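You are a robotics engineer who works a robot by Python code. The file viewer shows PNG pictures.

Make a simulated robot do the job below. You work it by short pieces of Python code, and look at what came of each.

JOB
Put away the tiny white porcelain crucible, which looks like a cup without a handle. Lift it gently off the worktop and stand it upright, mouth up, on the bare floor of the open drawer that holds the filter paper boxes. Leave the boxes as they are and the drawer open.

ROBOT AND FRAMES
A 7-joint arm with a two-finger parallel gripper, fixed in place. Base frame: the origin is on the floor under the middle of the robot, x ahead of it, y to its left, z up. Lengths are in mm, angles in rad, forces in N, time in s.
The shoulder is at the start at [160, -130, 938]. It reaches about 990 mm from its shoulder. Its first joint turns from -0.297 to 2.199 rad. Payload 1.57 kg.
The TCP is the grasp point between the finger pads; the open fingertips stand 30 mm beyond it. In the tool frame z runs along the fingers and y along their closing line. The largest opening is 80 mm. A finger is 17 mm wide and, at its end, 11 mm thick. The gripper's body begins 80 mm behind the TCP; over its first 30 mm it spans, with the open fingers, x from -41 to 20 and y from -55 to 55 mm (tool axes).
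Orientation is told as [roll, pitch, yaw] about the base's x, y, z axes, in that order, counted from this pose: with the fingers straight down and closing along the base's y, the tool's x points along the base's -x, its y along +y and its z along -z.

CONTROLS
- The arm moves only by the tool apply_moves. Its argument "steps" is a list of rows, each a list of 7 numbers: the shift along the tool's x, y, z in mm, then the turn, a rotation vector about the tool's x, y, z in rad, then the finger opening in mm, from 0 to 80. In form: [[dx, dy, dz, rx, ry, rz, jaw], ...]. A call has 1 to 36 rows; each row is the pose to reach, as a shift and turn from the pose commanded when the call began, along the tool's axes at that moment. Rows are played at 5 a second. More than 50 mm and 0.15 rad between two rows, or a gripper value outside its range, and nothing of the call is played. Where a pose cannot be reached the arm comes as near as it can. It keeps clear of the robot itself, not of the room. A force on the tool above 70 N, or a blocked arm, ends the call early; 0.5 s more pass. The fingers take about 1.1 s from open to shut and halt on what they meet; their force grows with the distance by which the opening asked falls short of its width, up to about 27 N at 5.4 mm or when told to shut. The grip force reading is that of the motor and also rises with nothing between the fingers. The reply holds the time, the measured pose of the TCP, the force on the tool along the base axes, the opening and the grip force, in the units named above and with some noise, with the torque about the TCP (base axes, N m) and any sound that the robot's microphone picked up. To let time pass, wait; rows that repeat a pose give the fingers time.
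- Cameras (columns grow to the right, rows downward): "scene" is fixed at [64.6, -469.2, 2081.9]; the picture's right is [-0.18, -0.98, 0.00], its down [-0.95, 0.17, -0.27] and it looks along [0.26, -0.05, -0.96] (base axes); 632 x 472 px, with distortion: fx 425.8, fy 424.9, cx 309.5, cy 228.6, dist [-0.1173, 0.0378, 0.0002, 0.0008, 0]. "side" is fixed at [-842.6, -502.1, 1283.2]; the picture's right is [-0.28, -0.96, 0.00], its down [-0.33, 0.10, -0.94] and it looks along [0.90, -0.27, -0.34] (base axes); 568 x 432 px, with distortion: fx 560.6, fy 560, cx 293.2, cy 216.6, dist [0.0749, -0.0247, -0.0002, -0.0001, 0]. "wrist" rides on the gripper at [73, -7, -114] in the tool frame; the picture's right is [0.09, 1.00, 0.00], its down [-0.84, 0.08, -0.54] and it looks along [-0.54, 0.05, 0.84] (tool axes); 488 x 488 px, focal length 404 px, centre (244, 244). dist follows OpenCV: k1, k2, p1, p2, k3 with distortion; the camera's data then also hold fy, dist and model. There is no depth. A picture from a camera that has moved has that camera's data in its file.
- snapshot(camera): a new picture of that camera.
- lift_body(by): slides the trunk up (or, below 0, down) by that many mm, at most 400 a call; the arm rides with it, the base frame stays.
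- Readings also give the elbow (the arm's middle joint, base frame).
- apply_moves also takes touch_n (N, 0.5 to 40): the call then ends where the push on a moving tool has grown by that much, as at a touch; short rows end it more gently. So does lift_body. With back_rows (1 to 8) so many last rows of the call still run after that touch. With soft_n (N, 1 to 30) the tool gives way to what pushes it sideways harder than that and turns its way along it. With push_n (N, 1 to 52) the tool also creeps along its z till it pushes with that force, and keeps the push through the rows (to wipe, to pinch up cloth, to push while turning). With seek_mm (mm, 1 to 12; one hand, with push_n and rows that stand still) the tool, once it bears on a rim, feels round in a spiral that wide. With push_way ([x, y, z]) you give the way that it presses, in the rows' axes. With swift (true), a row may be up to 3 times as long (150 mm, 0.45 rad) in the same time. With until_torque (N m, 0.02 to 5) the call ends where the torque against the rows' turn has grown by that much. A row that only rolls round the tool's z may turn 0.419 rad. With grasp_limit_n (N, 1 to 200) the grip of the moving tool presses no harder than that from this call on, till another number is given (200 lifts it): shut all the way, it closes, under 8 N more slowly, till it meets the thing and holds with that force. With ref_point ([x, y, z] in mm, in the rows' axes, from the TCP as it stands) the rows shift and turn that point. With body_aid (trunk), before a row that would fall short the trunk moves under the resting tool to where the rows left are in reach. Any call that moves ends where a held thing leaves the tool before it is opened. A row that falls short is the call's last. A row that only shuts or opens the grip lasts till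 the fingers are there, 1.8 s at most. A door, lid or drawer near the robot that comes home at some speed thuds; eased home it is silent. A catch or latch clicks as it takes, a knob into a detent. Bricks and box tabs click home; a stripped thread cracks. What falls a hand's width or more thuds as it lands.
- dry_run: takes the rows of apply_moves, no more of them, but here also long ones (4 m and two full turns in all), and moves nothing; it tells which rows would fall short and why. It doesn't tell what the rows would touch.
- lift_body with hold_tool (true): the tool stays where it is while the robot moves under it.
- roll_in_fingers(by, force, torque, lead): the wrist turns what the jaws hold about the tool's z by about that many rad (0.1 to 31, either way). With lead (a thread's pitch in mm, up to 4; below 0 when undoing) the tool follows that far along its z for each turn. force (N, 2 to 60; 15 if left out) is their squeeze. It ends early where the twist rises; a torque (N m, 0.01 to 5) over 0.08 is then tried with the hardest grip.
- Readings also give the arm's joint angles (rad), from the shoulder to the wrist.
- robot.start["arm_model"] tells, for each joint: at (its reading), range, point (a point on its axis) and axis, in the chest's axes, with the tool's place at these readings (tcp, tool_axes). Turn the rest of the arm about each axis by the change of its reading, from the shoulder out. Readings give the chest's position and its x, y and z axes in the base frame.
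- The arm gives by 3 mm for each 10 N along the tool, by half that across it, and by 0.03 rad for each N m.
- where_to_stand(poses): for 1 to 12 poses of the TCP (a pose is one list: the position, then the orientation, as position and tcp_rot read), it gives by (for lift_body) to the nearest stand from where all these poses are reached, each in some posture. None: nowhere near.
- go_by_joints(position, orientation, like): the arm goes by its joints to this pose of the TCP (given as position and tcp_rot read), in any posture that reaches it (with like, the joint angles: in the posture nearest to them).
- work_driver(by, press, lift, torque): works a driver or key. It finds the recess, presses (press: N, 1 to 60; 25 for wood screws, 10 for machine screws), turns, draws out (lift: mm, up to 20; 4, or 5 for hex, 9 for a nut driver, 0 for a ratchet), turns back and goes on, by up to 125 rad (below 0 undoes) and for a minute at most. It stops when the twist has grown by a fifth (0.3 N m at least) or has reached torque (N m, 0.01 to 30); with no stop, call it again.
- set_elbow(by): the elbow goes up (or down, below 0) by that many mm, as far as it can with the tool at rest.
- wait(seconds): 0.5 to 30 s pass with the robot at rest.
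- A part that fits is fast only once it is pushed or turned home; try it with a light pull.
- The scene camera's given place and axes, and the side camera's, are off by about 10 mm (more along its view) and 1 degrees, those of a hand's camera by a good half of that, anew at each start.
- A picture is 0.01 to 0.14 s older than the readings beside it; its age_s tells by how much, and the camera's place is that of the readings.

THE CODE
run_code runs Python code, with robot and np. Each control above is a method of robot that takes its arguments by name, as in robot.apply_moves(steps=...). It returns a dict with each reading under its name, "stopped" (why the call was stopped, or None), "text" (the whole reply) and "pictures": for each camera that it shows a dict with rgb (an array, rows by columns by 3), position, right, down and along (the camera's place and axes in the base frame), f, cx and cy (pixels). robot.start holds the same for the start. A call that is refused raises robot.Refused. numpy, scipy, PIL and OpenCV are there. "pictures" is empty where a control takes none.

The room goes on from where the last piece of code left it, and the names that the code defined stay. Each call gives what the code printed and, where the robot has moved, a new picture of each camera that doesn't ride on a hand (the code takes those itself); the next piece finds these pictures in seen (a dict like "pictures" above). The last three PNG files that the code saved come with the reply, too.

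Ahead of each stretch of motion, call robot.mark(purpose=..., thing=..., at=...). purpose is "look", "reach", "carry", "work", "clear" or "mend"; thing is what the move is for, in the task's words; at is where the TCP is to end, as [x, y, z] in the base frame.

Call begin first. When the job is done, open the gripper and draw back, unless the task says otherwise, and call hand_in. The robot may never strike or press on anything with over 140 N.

Request:
begin()

```text
The code runs in /workdir/runs/start0.
clock: 0.0
position: [708.5, -34.6, 1219.0]
tcp_rot: [0.0, -0.002, 0.0]
contact_force: [0.8, -0.7, 0.7]
ft_torque: [0.01, -0.02, 0.0]
grip_width: 80.0
grasp_force: 0.0
joint angles: [-0.171, 0.569, 0.0, 0.562, 0.0, 2.011, 0.171]
elbow: [405.6, -85.7, 1255.2]
trunk travel left (down, up): [-513.0, 277.0]
chest position: [160.0, 0.1, 937.7]
chest axes: [[1.0, 0.0002, -0.0006], [-0.0002, 1.0, -0.0003], [0.0006, 0.0003, 1.0]]
at 0 s; pictures: scene, side
```

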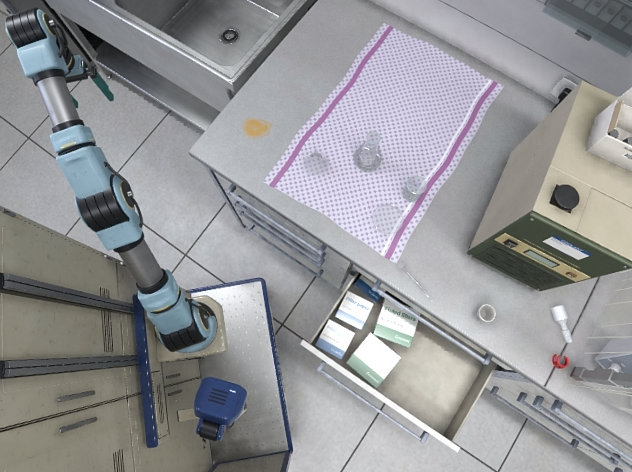

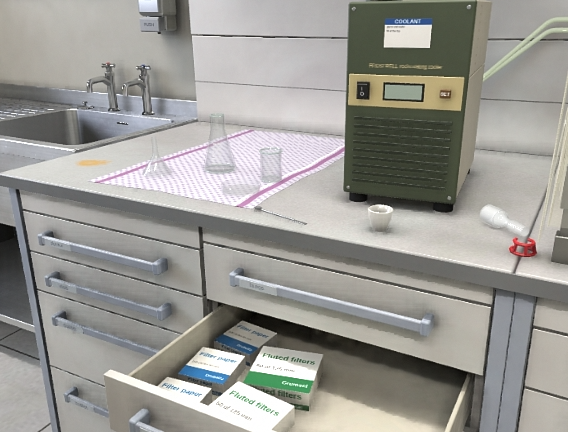

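```python
import cv2, json
from PIL import Image
print({k:v for k,v in robot.start.items() if k not in('pictures','text')})
P=robot.start['pictures']
for k,p in P.items():
    print(k,{a:b for a,b in p.items() if a!='rgb'})
def crop(p,box,s,name):
    im=Image.fromarray(p['rgb']).crop(box); im=im.resize((im.width*s,im.height*s),Image.BICUBIC); im.save(name)
crop(P['scene'],(290,230,632,472),4,'a.png')
crop(P['side'],(90,170,568,432),3,'b.png')
w=robot.snapshot(camera='wrist'); 
print({a:b for a,b in w['pictures']['wrist'].items() if a!='rgb'})
crop(w['pictures']['wrist'],(0,0,488,488),2,'c.png')
```

```text
{'stopped': None, 'clock': 0.0, 'position': [708.5, -34.6, 1219.0], 'tcp_rot': [0.0, -0.002, 0.0], 'contact_force': [0.8, -0.7, 0.7], 'ft_torque': [0.01, -0.02, 0.0], 'grip_width': 80.0, 'grasp_force': 0.0, 'joint angles': [-0.171, 0.569, 0.0, 0.562, 0.0, 2.011, 0.171], 'elbow': [405.6, -85.7, 1255.2], 'trunk travel left (down, up)': [-513.0, 277.0], 'chest position': [160.0, 0.1, 937.7], 'chest axes': [[1.0, 0.0002, -0.0006], [-0.0002, 1.0, -0.0003], [0.0006, 0.0003, 1.0]], 'arm_model': {'at': [-0.17087, 0.5681, -0.00035, 0.56182, 0.0, 2.00992, 0.17052], 'range': [[-0.2618, 2.16421], [-0.31416, 2.70526], [-2.56563, 2.56563], [0.03491, 2.56563], [-2.86234, 2.86234], [-2.00713, 2.00713], [-3.00197, 3.00197]], 'point': [[-0.5, -130.2, -99.5], [-0.5, -130.3, 0.5], [63.5, -119.2, 102.3], [245.3, -87.9, 319.1], [330.7, -73.2, 403.3], [547.1, -36.0, 507.0], [547.3, -35.9, 437.0]], 'axis': [[0.0006, 0.0003, -1.0], [-0.17, 0.9854, 0.0002], [0.5297, 0.0912, 0.8432], [-0.1697, 0.9855, 0.0], [0.891, 0.1534, 0.4273], [-0.1697, 0.9855, -0.0001], [0.0023, 0.0003, -1.0]], 'slides': [False, False, False, False, False, False, False], 'tcp': [547.6, -35.9, 282.0], 'tool_axes': [[-1.0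, 0.0, -0.0023], [0.0, 1.0, 0.0003], [0.0023, 0.0003, -1.0]]}}
scene {'position': array([  64.6, -469.2, 2081.9]), 'right': array([-0.1761, -0.9844,  0.    ]), 'down': array([-0.9487,  0.1698, -0.2666]), 'along': array([ 0.2624, -0.047 , -0.9638]), 'f': 425.8, 'cx': 309.5, 'cy': 228.6, 'fy': 424.9, 'dist': array([-0.1173,  0.0378,  0.0002,  0.0008,  0.    ]), 'model': 'radial', 'age_s': 0.031}
wrist {'position': array([ 635.2,  -42.4, 1334.3]), 'right': array([-9.000e-02,  9.959e-01, -6.000e-04]), 'down': array([0.836 , 0.0759, 0.5435]), 'along': array([ 0.5413,  0.0483, -0.8395]), 'f': 403.9, 'cx': 244.0, 'cy': 244.0, 'age_s': 0.043}
side {'position': array([-842.6, -502.1, 1283.2]), 'right': array([-0.2827, -0.9592,  0.    ]), 'down': array([-0.3268,  0.0963, -0.9402]), 'along': array([ 0.9018, -0.2658, -0.3407]), 'f': 560.6, 'cx': 293.2, 'cy': 216.6, 'fy': 560.0, 'dist': array([ 0.0749, -0.0247, -0.0002, -0.0001,  0.    ]), 'model': 'radial', 'age_s': 0.034}
{'position': array([ 635.2,  -42.4, 1334.3]), 'right': array([-9.000e-02,  9.959e-01, -6.000e-04]), 'down': array([0.836 , 0.0759, 0.5435]), 'along': array([ 0.5413,  0.0483, -0.8395]), 'f': 403.9, 'cx': 244.0, 'cy': 244.0, 'age_s': 0.043}
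at 0 s; pictures: a.png, b.png, c.png
```

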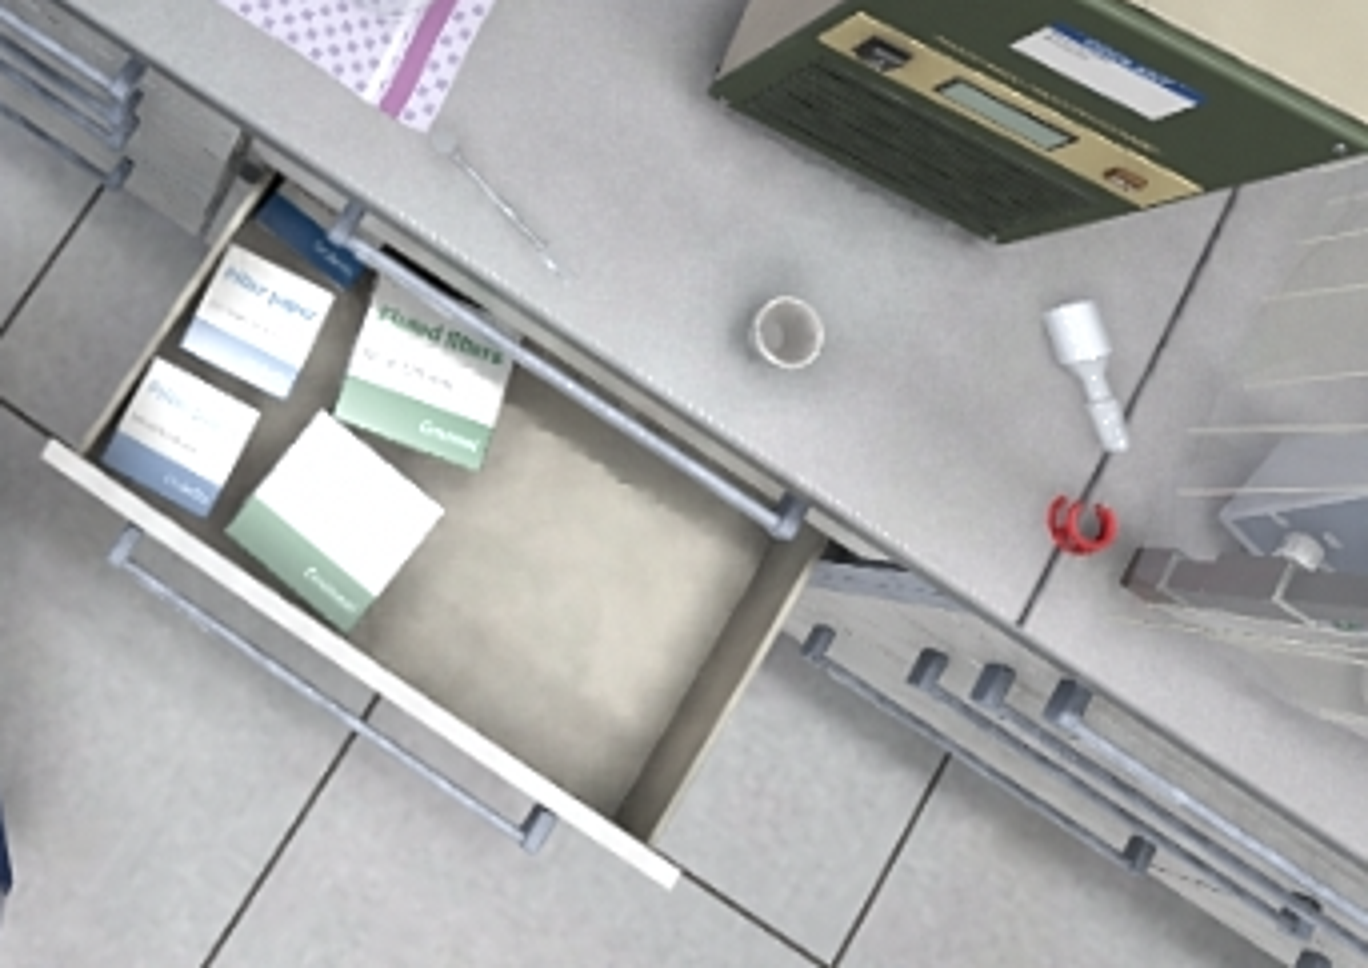

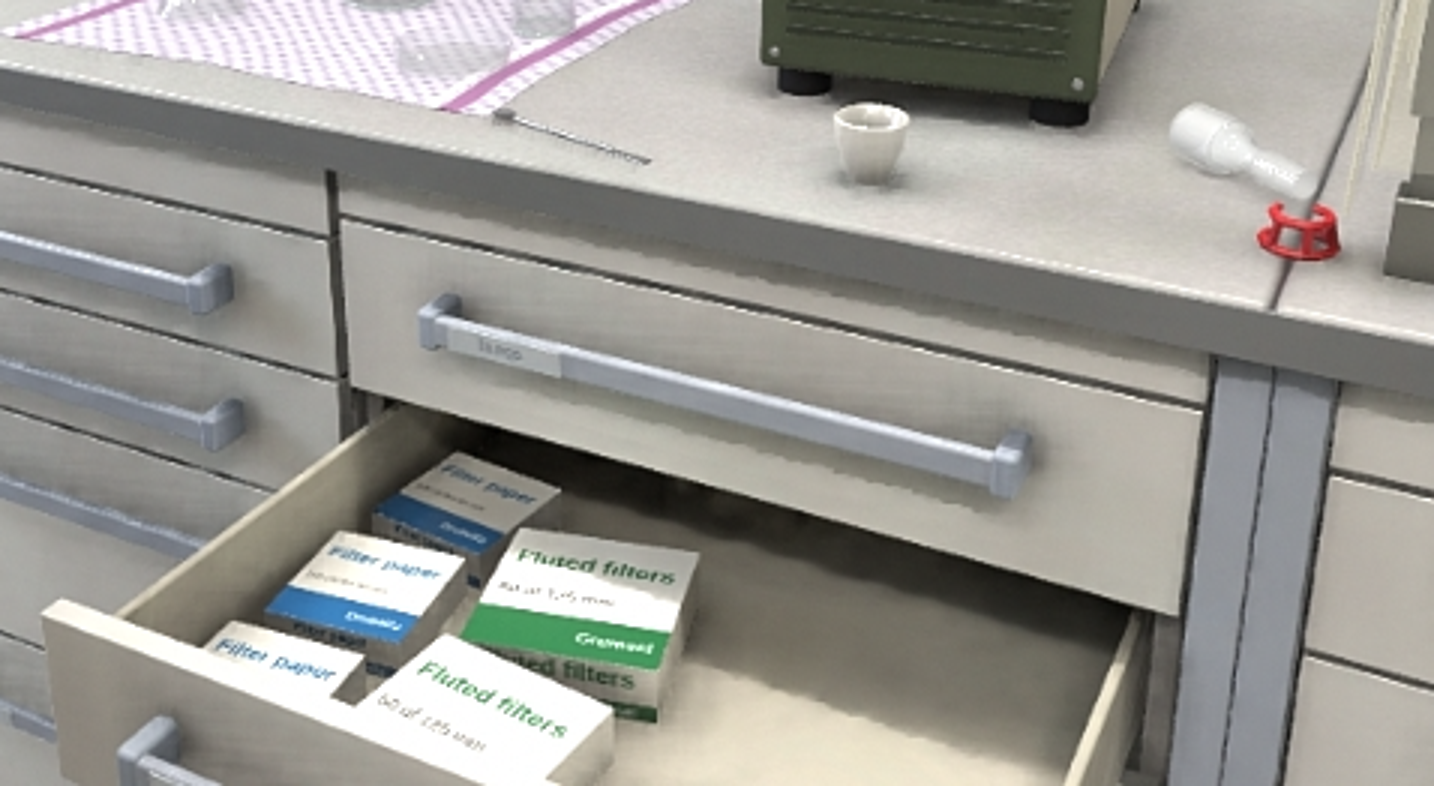

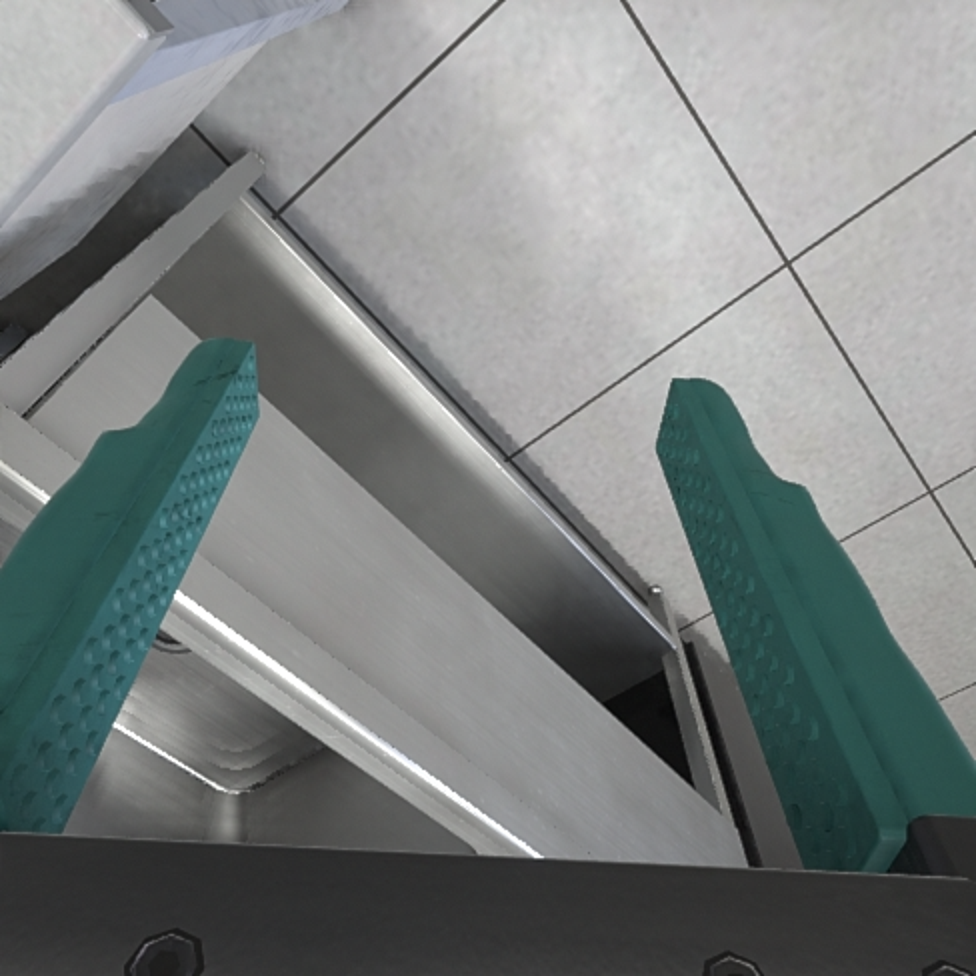

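```python
from scipy.spatial.transform import Rotation as Rot
def ray(p,u,v):
    K=np.array([[p['f'],0,p['cx']],[0,p.get('fy',p['f']),p['cy']],[0,0,1.]])
    d=np.array(p.get('dist',np.zeros(5)),float)
    x,y=cv2.undistortPointsIter(np.array([[[u,v]]],float),K,d,None,None,(3,50,1e-9))[0,0]
    r=x*np.array(p['right'])+y*np.array(p['down'])+np.array(p['along'])
    return np.array(p['position'],float),r/np.linalg.norm(r)
def proj(p,X):
    X=np.atleast_2d(X)-p['position']
    R=np.array([p['right'],p['down'],p['along']])
    K=np.array([[p['f'],0,p['cx']],[0,p.get('fy',p['f']),p['cy']],[0,0,1.]])
    return cv2.projectPoints((X@R.T).astype(float),np.zeros(3),np.zeros(3),K,np.array(p.get('dist',np.zeros(5)),float))[0][:,0]
def tri(*rs):
    A=np.zeros((3,3));b=np.zeros(3)
    for o,d in rs:
        M=np.eye(3)-np.outer(d,d);A+=M;b+=M@o
    X=np.linalg.solve(A,b)
    return X,[round(float(np.linalg.norm(np.cross(X-o,d))),1) for o,d in rs]
def onz(p,u,v,z):
    o,d=ray(p,u,v);return o+d*(z-o[2])/d[2]
sc=lambda x,y:(290+(x+.5)/4-.5,230+(y+.5)/4-.5)
sd=lambda x,y:(90+(x+.5)/3-.5,170+(y+.5)/3-.5)
F={'cruc rim':((787,331),(871,116)),'redclip':((1082,524),(1298,228)),'seam edge':((1022,622),(1276,309)),
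'drawer front L top':((48,447),(55,606)),'handle R':((787,522),(1010,455)),'handle L':((343,228),(432,312)),
'spat head':((445,145),(503,116)),'spat tip':((565,277),(650,161)),'cloth corner':((427,130),(487,113)),'drawer handle L':((121,555),(135,755))}
for k,(a,b) in F.items():
    print(k,*[np.round(x,1) for x in tri(ray(P['scene'],*sc(*a)),ray(P['side'],*sd(*b)))])
crop(P['scene'],(462,288,512,338),16,'a.png')
crop(P['side'],(355,192,405,242),16,'b.png')
```

```text
cruc rim [  62.2 -944.8  942.4] [7. 7.]
redclip [ -105.5 -1129.2   913.1] [6.3 6.3]
seam edge [ -161.6 -1076.4   895.7] [6.9 6.9]
drawer front L top [  80.  -436.8  673.8] [9.5 9.5]
handle R [ -77.1 -978.1  774.9] [6.8 6.8]
handle L [ 202.1 -690.5  777. ] [9. 9.]
spat head [ 233.4 -751.1  904.5] [9.5 9.5]
spat tip [ 127.2 -819.   901. ] [4.4 4.4]
cloth corner [ 246.2 -741.9  903.1] [8.8 8.8]
drawer handle L [ -15.7 -478.3  632.5] [11. 11.]
at 0 s; pictures: a.png, b.png
```

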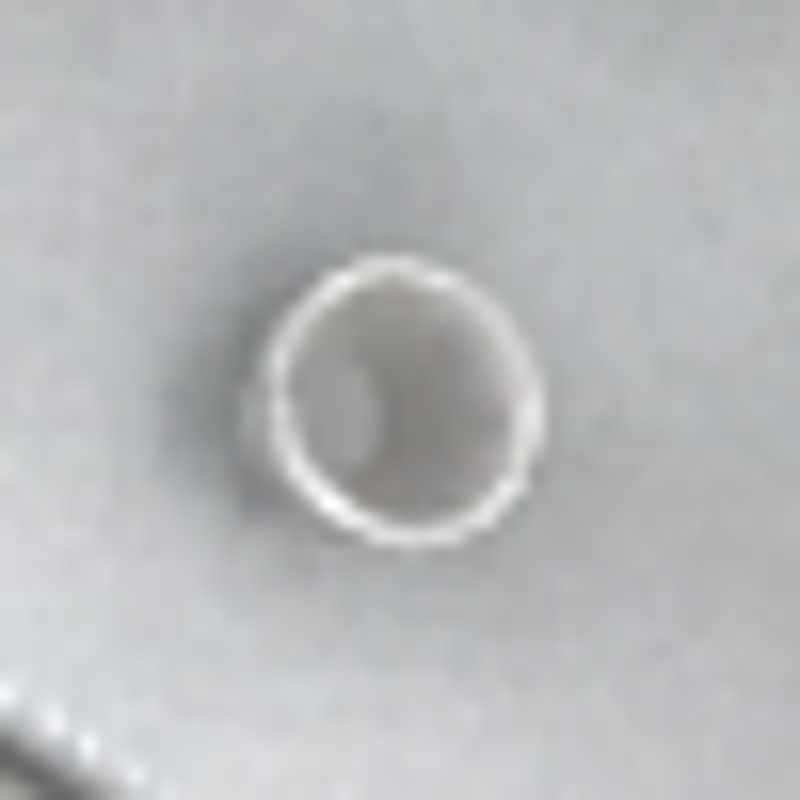

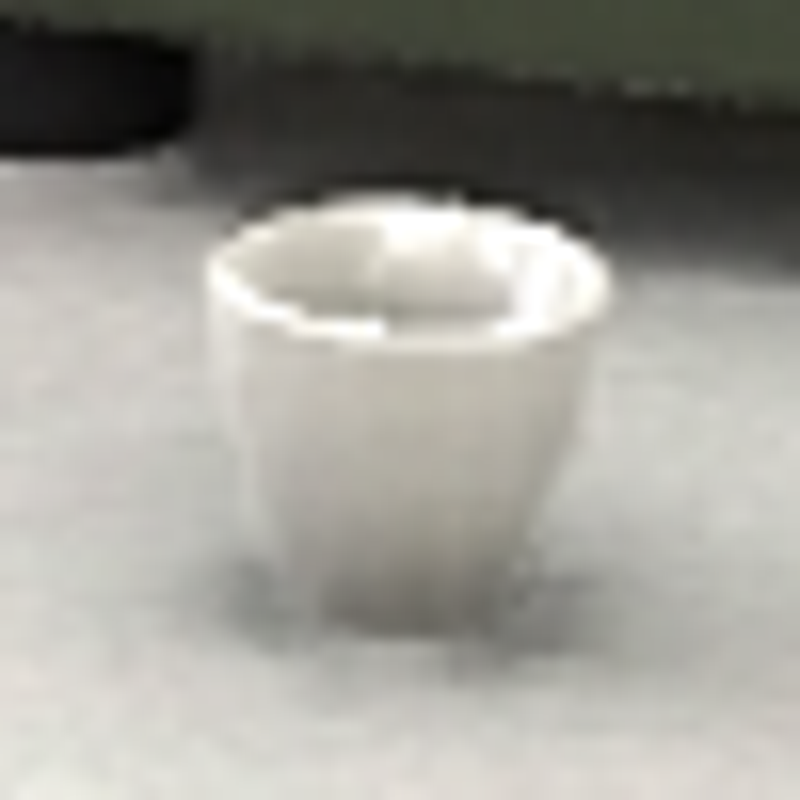

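```python
S=P['scene'];D=P['side']
e=np.array([-0.696,-0.718,0]);e/=np.linalg.norm(e);n=np.array([-e[1],e[0],0])
print(e,n)
O=np.array([62.2,-944.8,0])
def en(X): return np.round([(X-O)@e,(X-O)@n,X[2]],0)
F2={'flut1 TR':((522,337),(698,552)),'flut1 BR':((479,469),(661,668)),'flut1 BL':((335,415),(459,640)),'flut2 TL':((325,408),(441,634)),'flut2 TR':((444,511),(612,708)),
'fp2 TL':((231,243),(337,532)),'fp2 TR':((335,292),(466,557)),'fp2 BR':((287,399),(399,641)),'fp2 BL':((180,350),(265,610)),
'chill BL':((712,95),(762,65)),'chill BR':((998,242),(1093,100)),'side R top back':((822,545),(1138,615))}
for k,(a,b) in {**F,**F2}.items():
    X,r=tri(ray(S,*sc(*a)),ray(D,*sd(*b)));print(k,X.round(),r,en(X))
X,r=tri(ray(S,526,214),ray(D,349,3));print('chill top L',X,r,en(X))
for k,(a,z) in {'front R top':((676,880),674),'front R inner':((650,852),674),'edge1':((822,490),900),'edge2':((300,155),900),'sideR front top':((645,845),655),'sideR back top':((818,548),655)}.items():
    X=onz(S,*sc(*a),z);print(k,X.round(),en(X))
for z in(540,560,580,600):
    print(z,[en(onz(S,*sc(*a),z)) for a in[(615,822),(765,548),(600,620)]],en(onz(D,*sd(657,722),z)))
crop(S,(380,320,520,460),7,'a.png')
crop(D,(230,300,520,432),5,'b.png')
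crop(S,(0,0,330,472),3,'c.png')
```

```text
[-0.69602088 -0.71802154  0.        ] [ 0.71802154 -0.69602088  0.        ]
cruc rim [  62. -945.  942.] [7.0, 7.0] [  0.  -0. 942.]
redclip [ -105. -1129.   913.] [6.3, 6.3] [249.   8. 913.]
seam edge [ -162. -1076.   896.] [6.9, 6.9] [250. -69. 896.]
drawer front L top [  80. -437.  674.] [9.5, 9.5] [-377. -341.  674.]
handle R [ -77. -978.  775.] [6.8, 6.8] [121. -77. 775.]
handle L [ 202. -691.  777.] [9.0, 9.0] [-280.  -77.  777.]
spat head [ 233. -751.  905.] [9.5, 9.5] [-258.  -12.  905.]
spat tip [ 127. -819.  901.] [4.4, 4.4] [-136.  -41.  901.]
cloth corner [ 246. -742.  903.] [8.8, 8.8] [-274.   -9.  903.]
drawer handle L [ -16. -478.  632.] [11.0, 11.0] [-281. -381.  632.]
flut1 TR [ 100. -851.  619.] [8.0, 8.0] [-93. -39. 619.]
flut1 BR [  -1. -791.  611.] [8.1, 8.1] [ -66. -153.  611.]
flut1 BL [  65. -678.  609.] [10.7, 10.7] [-193. -184.  609.]
flut2 TL [  72. -669.  611.] [12.1, 12.1] [-205. -185.  611.]
flut2 TR [ -30. -753.  611.] [9.8, 9.8] [ -74. -200.  611.]
fp2 TL [ 225. -621.  600.] [10.7, 10.7] [-346. -109.  600.]
fp2 TR [ 167. -703.  600.] [9.4, 9.4] [-247.  -93.  600.]
fp2 BR [  85. -642.  601.] [10.3, 10.3] [-233. -194.  601.]
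fp2 BL [ 142. -561.  603.] [9.4, 9.4] [-331. -210.  603.]
chill BL [ 231. -941.  926.] [9.3, 9.3] [-120.  119.  926.]
chill BR [   92. -1119.   927.] [6.3, 6.3] [105. 143. 927.]
side R top back [ -113. -1046.   675.] [2.5, 2.5] [195. -55. 675.]
chill top L [ 232.40330389 -932.12016732 1299.41338817] [2.6, 2.6] [-128.  113. 1299.]
front R top [-338. -869.  674.] [ 224. -341.  674.]
front R inner [-314. -853.  674.] [ 196. -334.  674.]
edge1 [ -50. -966.  900.] [ 93. -66. 900.]
edge2 [ 244. -659.  900.] [-332.  -68.  900.]
sideR front top [-313. -856.  655.] [ 197. -331.  655.]
sideR back top [ -118. -1053.   655.] [203. -54. 655.]
540 [array([ 209., -329.,  540.]), array([206., -58., 540.]), array([ 112., -192.,  540.])] [ -90. -127.  540.]
560 [array([ 202., -329.,  560.]), array([199., -62., 560.]), array([ 106., -193.,  560.])] [ -79. -149.  560.]
580 [array([ 194., -329.,  580.]), array([192., -65., 580.]), array([ 100., -195.,  580.])] [ -68. -171.  580.]
600 [array([ 187., -329.,  600.]), array([185., -69., 600.]), array([  94., -197.,  600.])] [ -57. -194.  600.]
at 0 s; pictures: a.png, b.png, c.png
```

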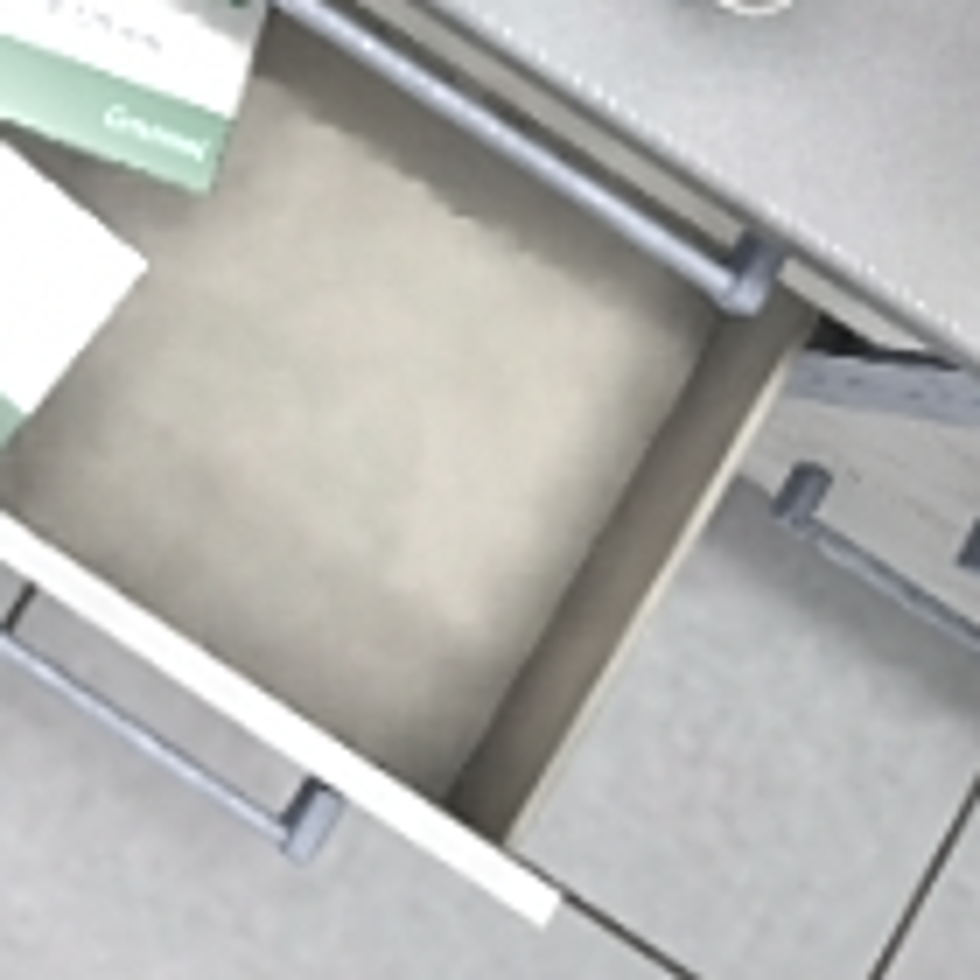

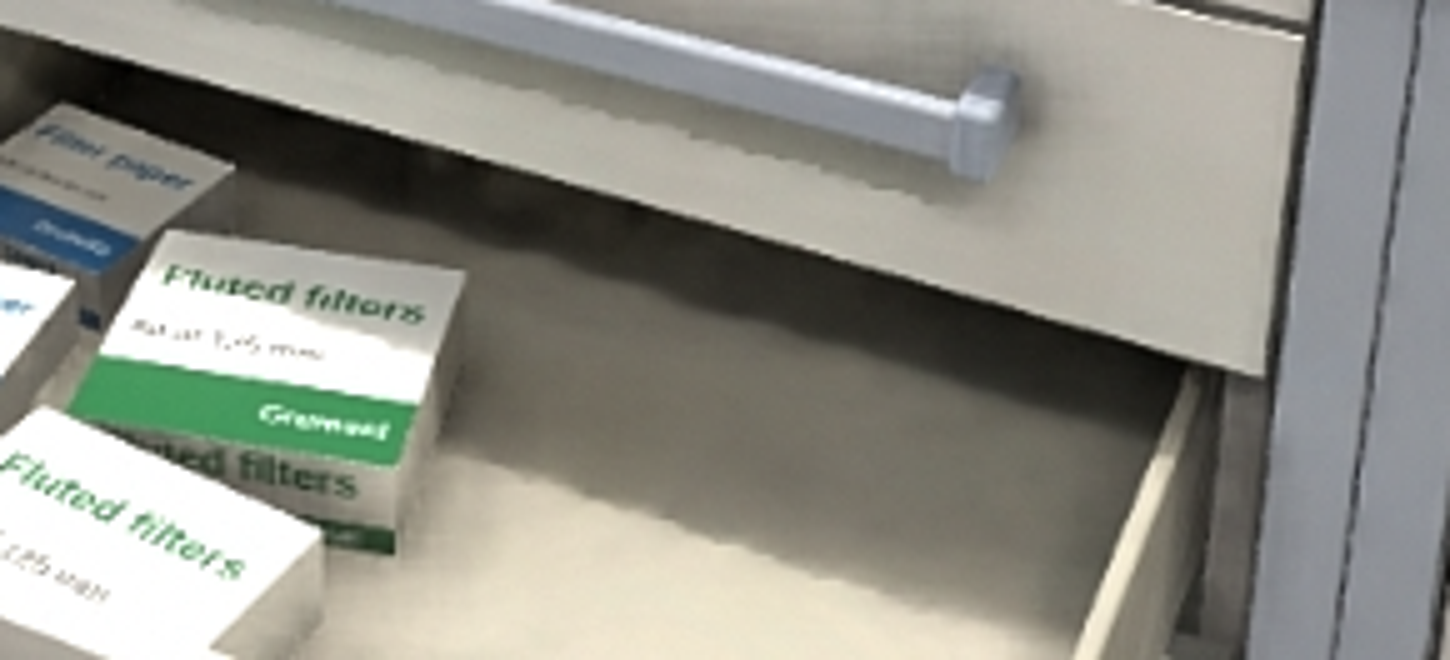

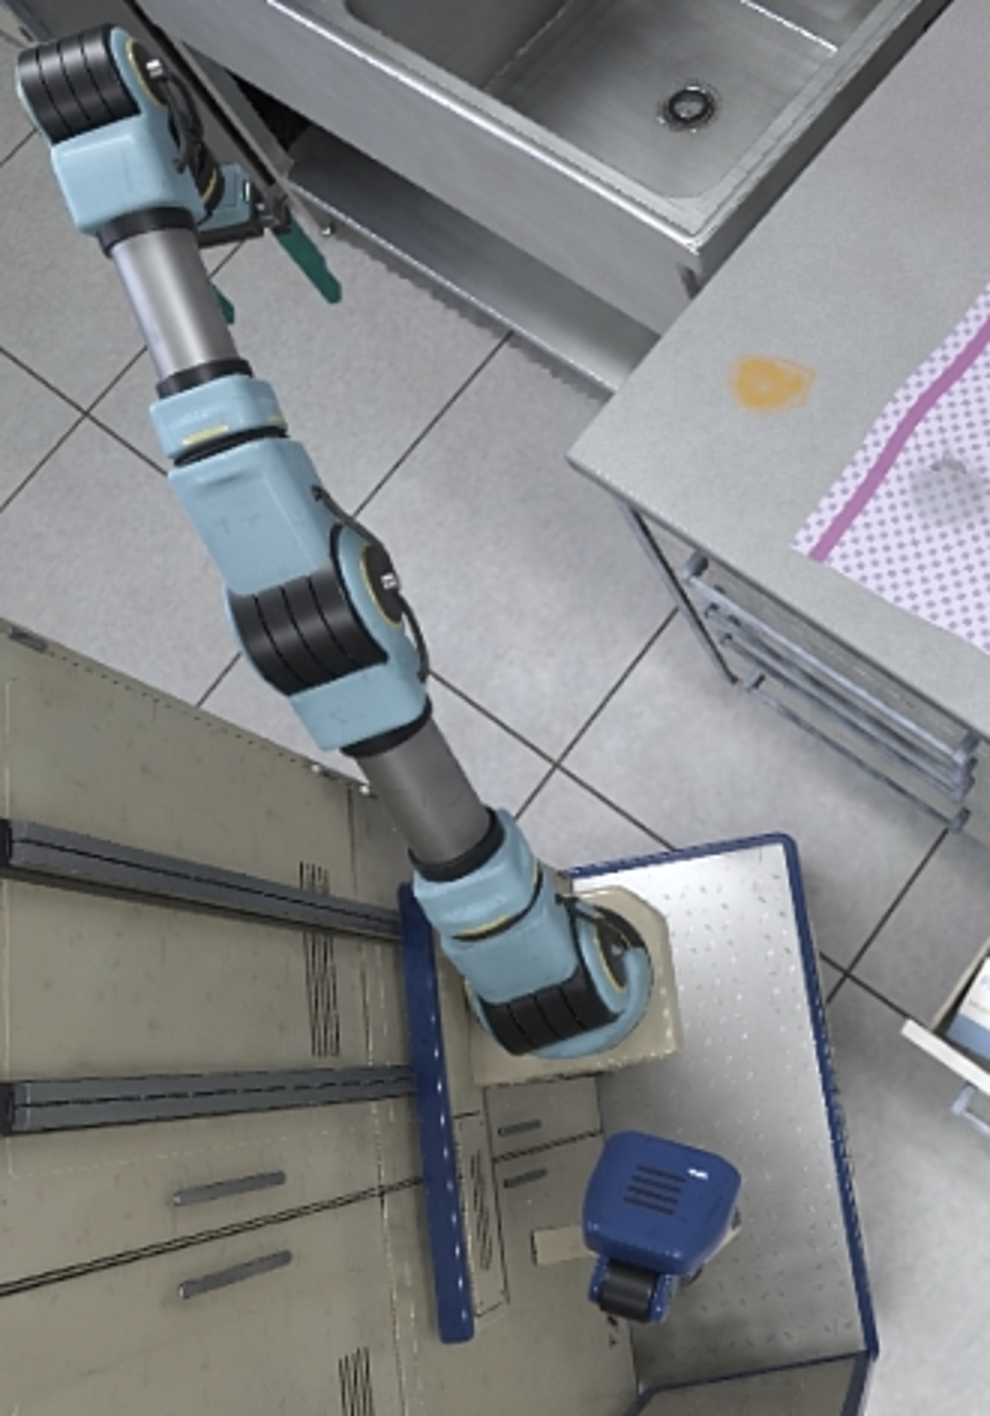

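```python
R0=np.diag([-1.,1,-1])
def RM(rpy): return Rot.from_euler('xyz',rpy).as_matrix()@R0
cur=dict(p=np.array(robot.start['position']),R=RM(robot.start['tcp_rot']))
def rows(poses,c=None):
    c=c or cur;out=[]
    for p,R,j in poses:
        out.append([*map(float,c['R'].T@(np.array(p)-c['p'])),*map(float,Rot.from_matrix(c['R'].T@R).as_rotvec()),float(j)])
    return out
def check(rs):
    a=np.array([[0]*7]+rs);return np.linalg.norm(np.diff(a[:,:3],axis=0),axis=1).max(), max((Rot.from_rotvec(a[i,3:6]).inv()*Rot.from_rotvec(a[i+1,3:6])).magnitude() for i in range(len(a)-1))
def trap(N,k=4):
    v=np.array([min(1,(i+1)/(k+1),(N-i)/(k+1)) for i in range(N)]);return np.cumsum(v)/v.sum()
sh=np.array([160,-130.])
tilt=-0.54;yaw=-1.69
Rg=RM([0,tilt,yaw]);print(Rg)
C=np.array([62.2,-944.8,942.])
pre=C-Rg[:,2]*125
print(pre)
def pol(p): d=p[:2]-sh;return np.hypot(*d),np.arctan2(d[1],d[0])
r0,a0=pol(cur['p']);r1,a1=pol(pre)
poses=[]
for s in trap(33,3):
    r=r0+(r1-r0)*s**2;a=a0+(a1-a0)*s;z=cur['p'][2]+(pre[2]-cur['p'][2])*s**3
    poses.append((np.array([sh[0]+r*np.cos(a),sh[1]+r*np.sin(a),z]),RM([0,tilt*s,yaw*s]),80))
for p,_,_ in poses[::3]: print(p.round(),en(p))
rs=rows(poses);print(check(rs))
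print(robot.dry_run(steps=rs)['text'])
T=O+70*e-205*n+np.array([0,0,602.]);Rp=RM([0,tilt,-2.2]);print(T)
print(robot.dry_run(steps=rows(poses[2::3]+[(C,Rg,80),(C+[0,0,60],Rg,40),(T+[0,0,400],Rp,40),(T,Rp,40)]))['text'])
print(robot.where_to_stand(poses=[[*C,0,tilt,yaw],[*T,0,tilt,-2.2]])['text'])
for k,a,b in [('flask top',(374,137),(217,115)),('beaker',(414,185),(271,150))]:
    X,r=tri(ray(S,*a),ray(D,*b));print(k,X,r,en(X))
```

```text
[[ 0.10200006  0.99290365 -0.06114186]
 [ 0.85162208 -0.11892157 -0.5104875 ]
 [-0.51413599  0.         -0.85770868]]
[  69.84273237 -880.98906209 1049.21358517]
[ 710.  -43. 1219.] [-1098.  -163.  1219.]
[ 718. -121. 1219.] [-1048.  -103.  1219.]
[ 715. -225. 1218.] [-972.  -32. 1218.]
[ 697. -329. 1215.] [-884.   27. 1215.]
[ 662. -432. 1209.] [-786.   74. 1209.]
[ 610. -531. 1200.] [-678.  106. 1200.]
[ 541. -625. 1185.] [-563.  121. 1185.]
[ 455. -709. 1165.] [-442.  118. 1165.]
[ 350. -782. 1137.] [-317.   94. 1137.]
[ 230. -839. 1102.] [-192.   47. 1102.]
[ 106. -875. 1062.] [ -81.  -18. 1062.]
(np.float64(49.297188824466836), 0.05913847103577936)
every row is in reach
[-133.71587756 -852.37722728  602.        ]
every row is in reach
by: 100.0
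flask top [ 571.2823714  -728.23955016 1043.14057503] [9.2, 9.2] [-510.  215. 1043.]
beaker [ 439.57299661 -828.74019288  975.5817054 ] [4.3, 4.3] [-346.  190.  976.]
at 0 s; pictures: scene, side
```

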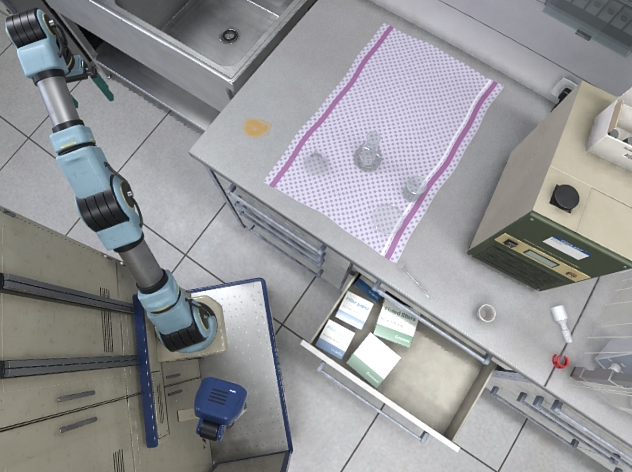

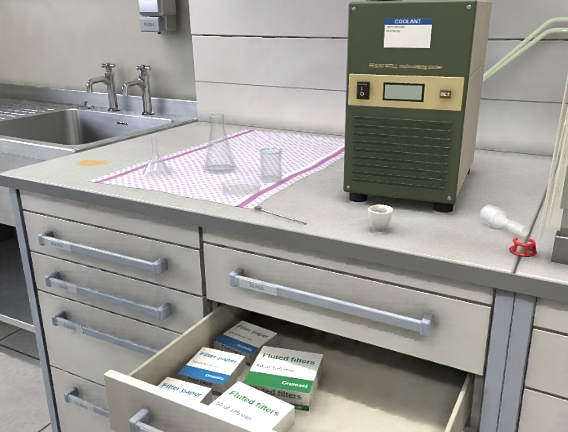

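```python
for pp in ([*C,0,tilt,yaw],[*T,0,tilt,-2.2],[*pre,0,tilt,yaw]): print(robot.where_to_stand(poses=[pp])['text'])
def resample(f,N,k=3):
    ss=np.linspace(0,1,400);ps=np.array([f(s)[0] for s in ss]);L=np.r_[0,np.cumsum(np.linalg.norm(np.diff(ps,axis=0),axis=1))]
    return [f(np.interp(t*L[-1],L,ss)) for t in trap(N,k)]
p0=cur['p'].copy()
def f(s):
    r=r0+(r1-r0)*s**3.5-120*s*(1-s);a=a0+(a1-a0)*s;z=p0[2]+(pre[2]-p0[2])*s**3
    return (np.array([sh[0]+r*np.cos(a),sh[1]+r*np.sin(a),z]),RM([0,tilt*s,yaw*s]),80)
poses=resample(f,30,4)
for p,_,_ in poses[::3]: print(p.round(),en(p))
rs=rows(poses);print(check(rs))
dr=robot.dry_run(steps=rs)['text'];print(dr)
def go(poses,**k):
    r=robot.apply_moves(steps=rows(poses),**k)
    if r['stopped'] is None: cur['p']=np.array(poses[-1][0]);cur['R']=poses[-1][1]
    else: cur['p']=np.array(r['position']);cur['R']=RM(r['tcp_rot'])
    print(r['text']);return r
if dr.startswith('every row'):
    robot.mark(purpose='reach',thing='porcelain crucible',at=[float(x) for x in C])
    r=go(poses)
    w1=robot.snapshot(camera='wrist');W1=w1['pictures']['wrist']
    crop(W1,(0,0,488,488),2,'c.png')
```

```text
by: 200.0
by: -100.0
by: 200.0
[ 709.  -43. 1219.] [-1097.  -163.  1219.]
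[ 707. -123. 1219.] [-1039.  -109.  1219.]
[ 683. -252. 1217.] [-930.  -36. 1217.]
[ 635. -375. 1212.] [-808.   15. 1212.]
[ 567. -488. 1200.] [-680.   44. 1200.]
[ 485. -589. 1181.] [-550.   56. 1181.]
[ 392. -679. 1155.] [-420.   52. 1155.]
[ 291. -758. 1124.] [-293.   34. 1124.]
[ 183. -825. 1088.] [-170.    4. 1088.]
[  93. -871. 1057.] [ -75.  -29. 1057.]
(np.float64(44.03465527281499), 0.07838118988770255)
every row is in reach
clock: 7.0
position: [70.7, -881.3, 1049.9]
tcp_rot: [-0.003, -0.539, -1.686]
contact_force: [-0.4, 0.2, -0.1]
ft_torque: [-0.02, 0.02, 0.04]
grip_width: 80.0
grasp_force: 0.0
joint angles: [1.459, 0.712, -0.49, 0.962, 0.412, 1.0, -0.201]
elbow: [173.3, -420.0, 1222.9]
joints allow a turn about the tool's z of: [3.491, -3.142]
trunk travel left (down, up): [-513.0, 277.0]
chest position: [160.8, -0.2, 939.6]
chest axes: [[1.0, -0.0001, -0.0001], [0.0001, 1.0, 0.0006], [0.0001, -0.0006, 1.0]]
at 7 s; pictures: scene, side, c.png
```

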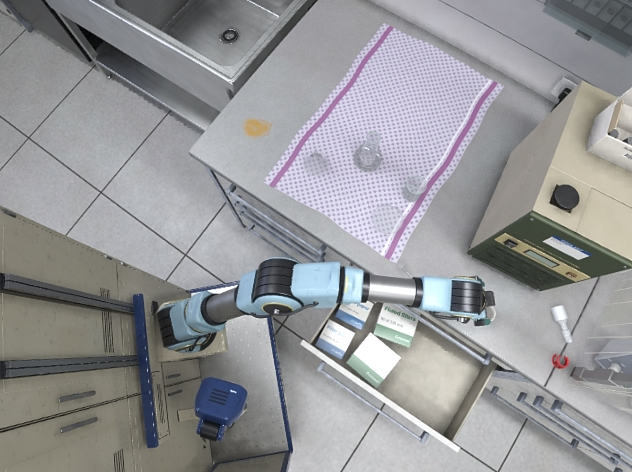

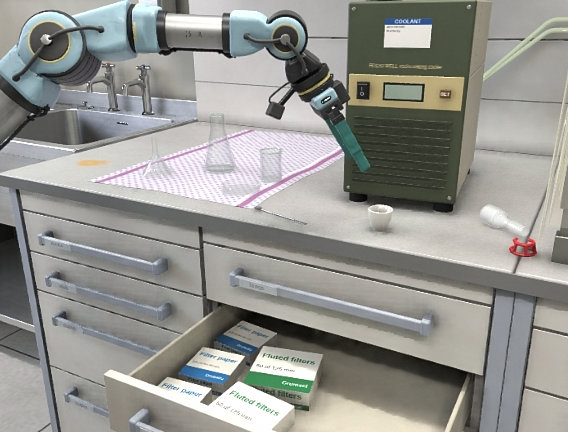

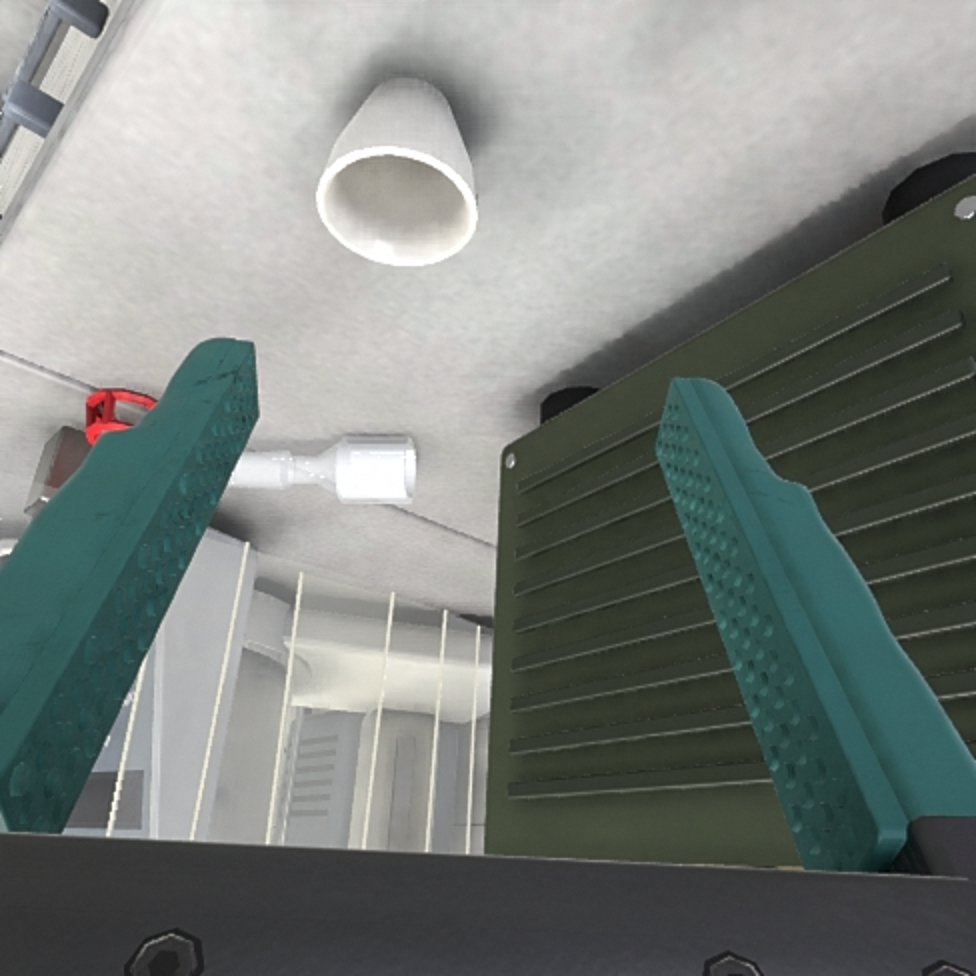

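```python
D1=seen['side'];S1=seen['scene']
pm=np.array(r['position']);Rm=RM(r['tcp_rot'])
def over(p,box,s,pts,name):
    im=Image.fromarray(p['rgb']).crop(box); im=np.array(im.resize((im.width*s,im.height*s),Image.BICUBIC))
    for u,v in proj(p,np.array(pts)):
        cv2.circle(im,(int(round((u-box[0]+.5)*s)),int(round((v-box[1]+.5)*s))),3,(255,0,0),-1)
    Image.fromarray(im).save(name)
tips=[pm+Rm@np.array([x,y,30]) for x in(-8.5,8.5) for y in(-40,40)]
rim=lambda c,rad:[c+rad*np.array([np.cos(t),np.sin(t),0]) for t in np.linspace(0,2*np.pi,24,endpoint=False)]
over(D1,(310,110,420,245),8,tips+rim(C,23.5),'a.png')
over(W1,(0,0,488,300),3,tips+rim(C,23.5),'b.png')
crop(W1,(140,25,260,145),8,'c.png')
print(proj(W1,np.array(tips)),proj(D1,np.array(tips)))
print(tri(ray(W1,198.3,102.6),ray(D,380.1,208.7)),tri(ray(W1,198.3,102.6),ray(S,486.8,312.6)))
```

```text
[[142.44375488 208.76998375]
 [337.49485783 224.44036073]
 [140.45797862 169.32984002]
 [346.89531362 186.89373627]] [[370.57669237 168.68327927]
 [357.88739575 157.84474436]
 [362.24535092 173.92336865]
 [350.15762455 162.72430971]]
(array([  39.04159692, -925.16628814,  947.00463237]), [2.2, 2.2]) (array([  45.99683901, -955.78792332,  920.49692226]), [14.6, 14.6])
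at 7 s; pictures: a.png, b.png, c.png
```

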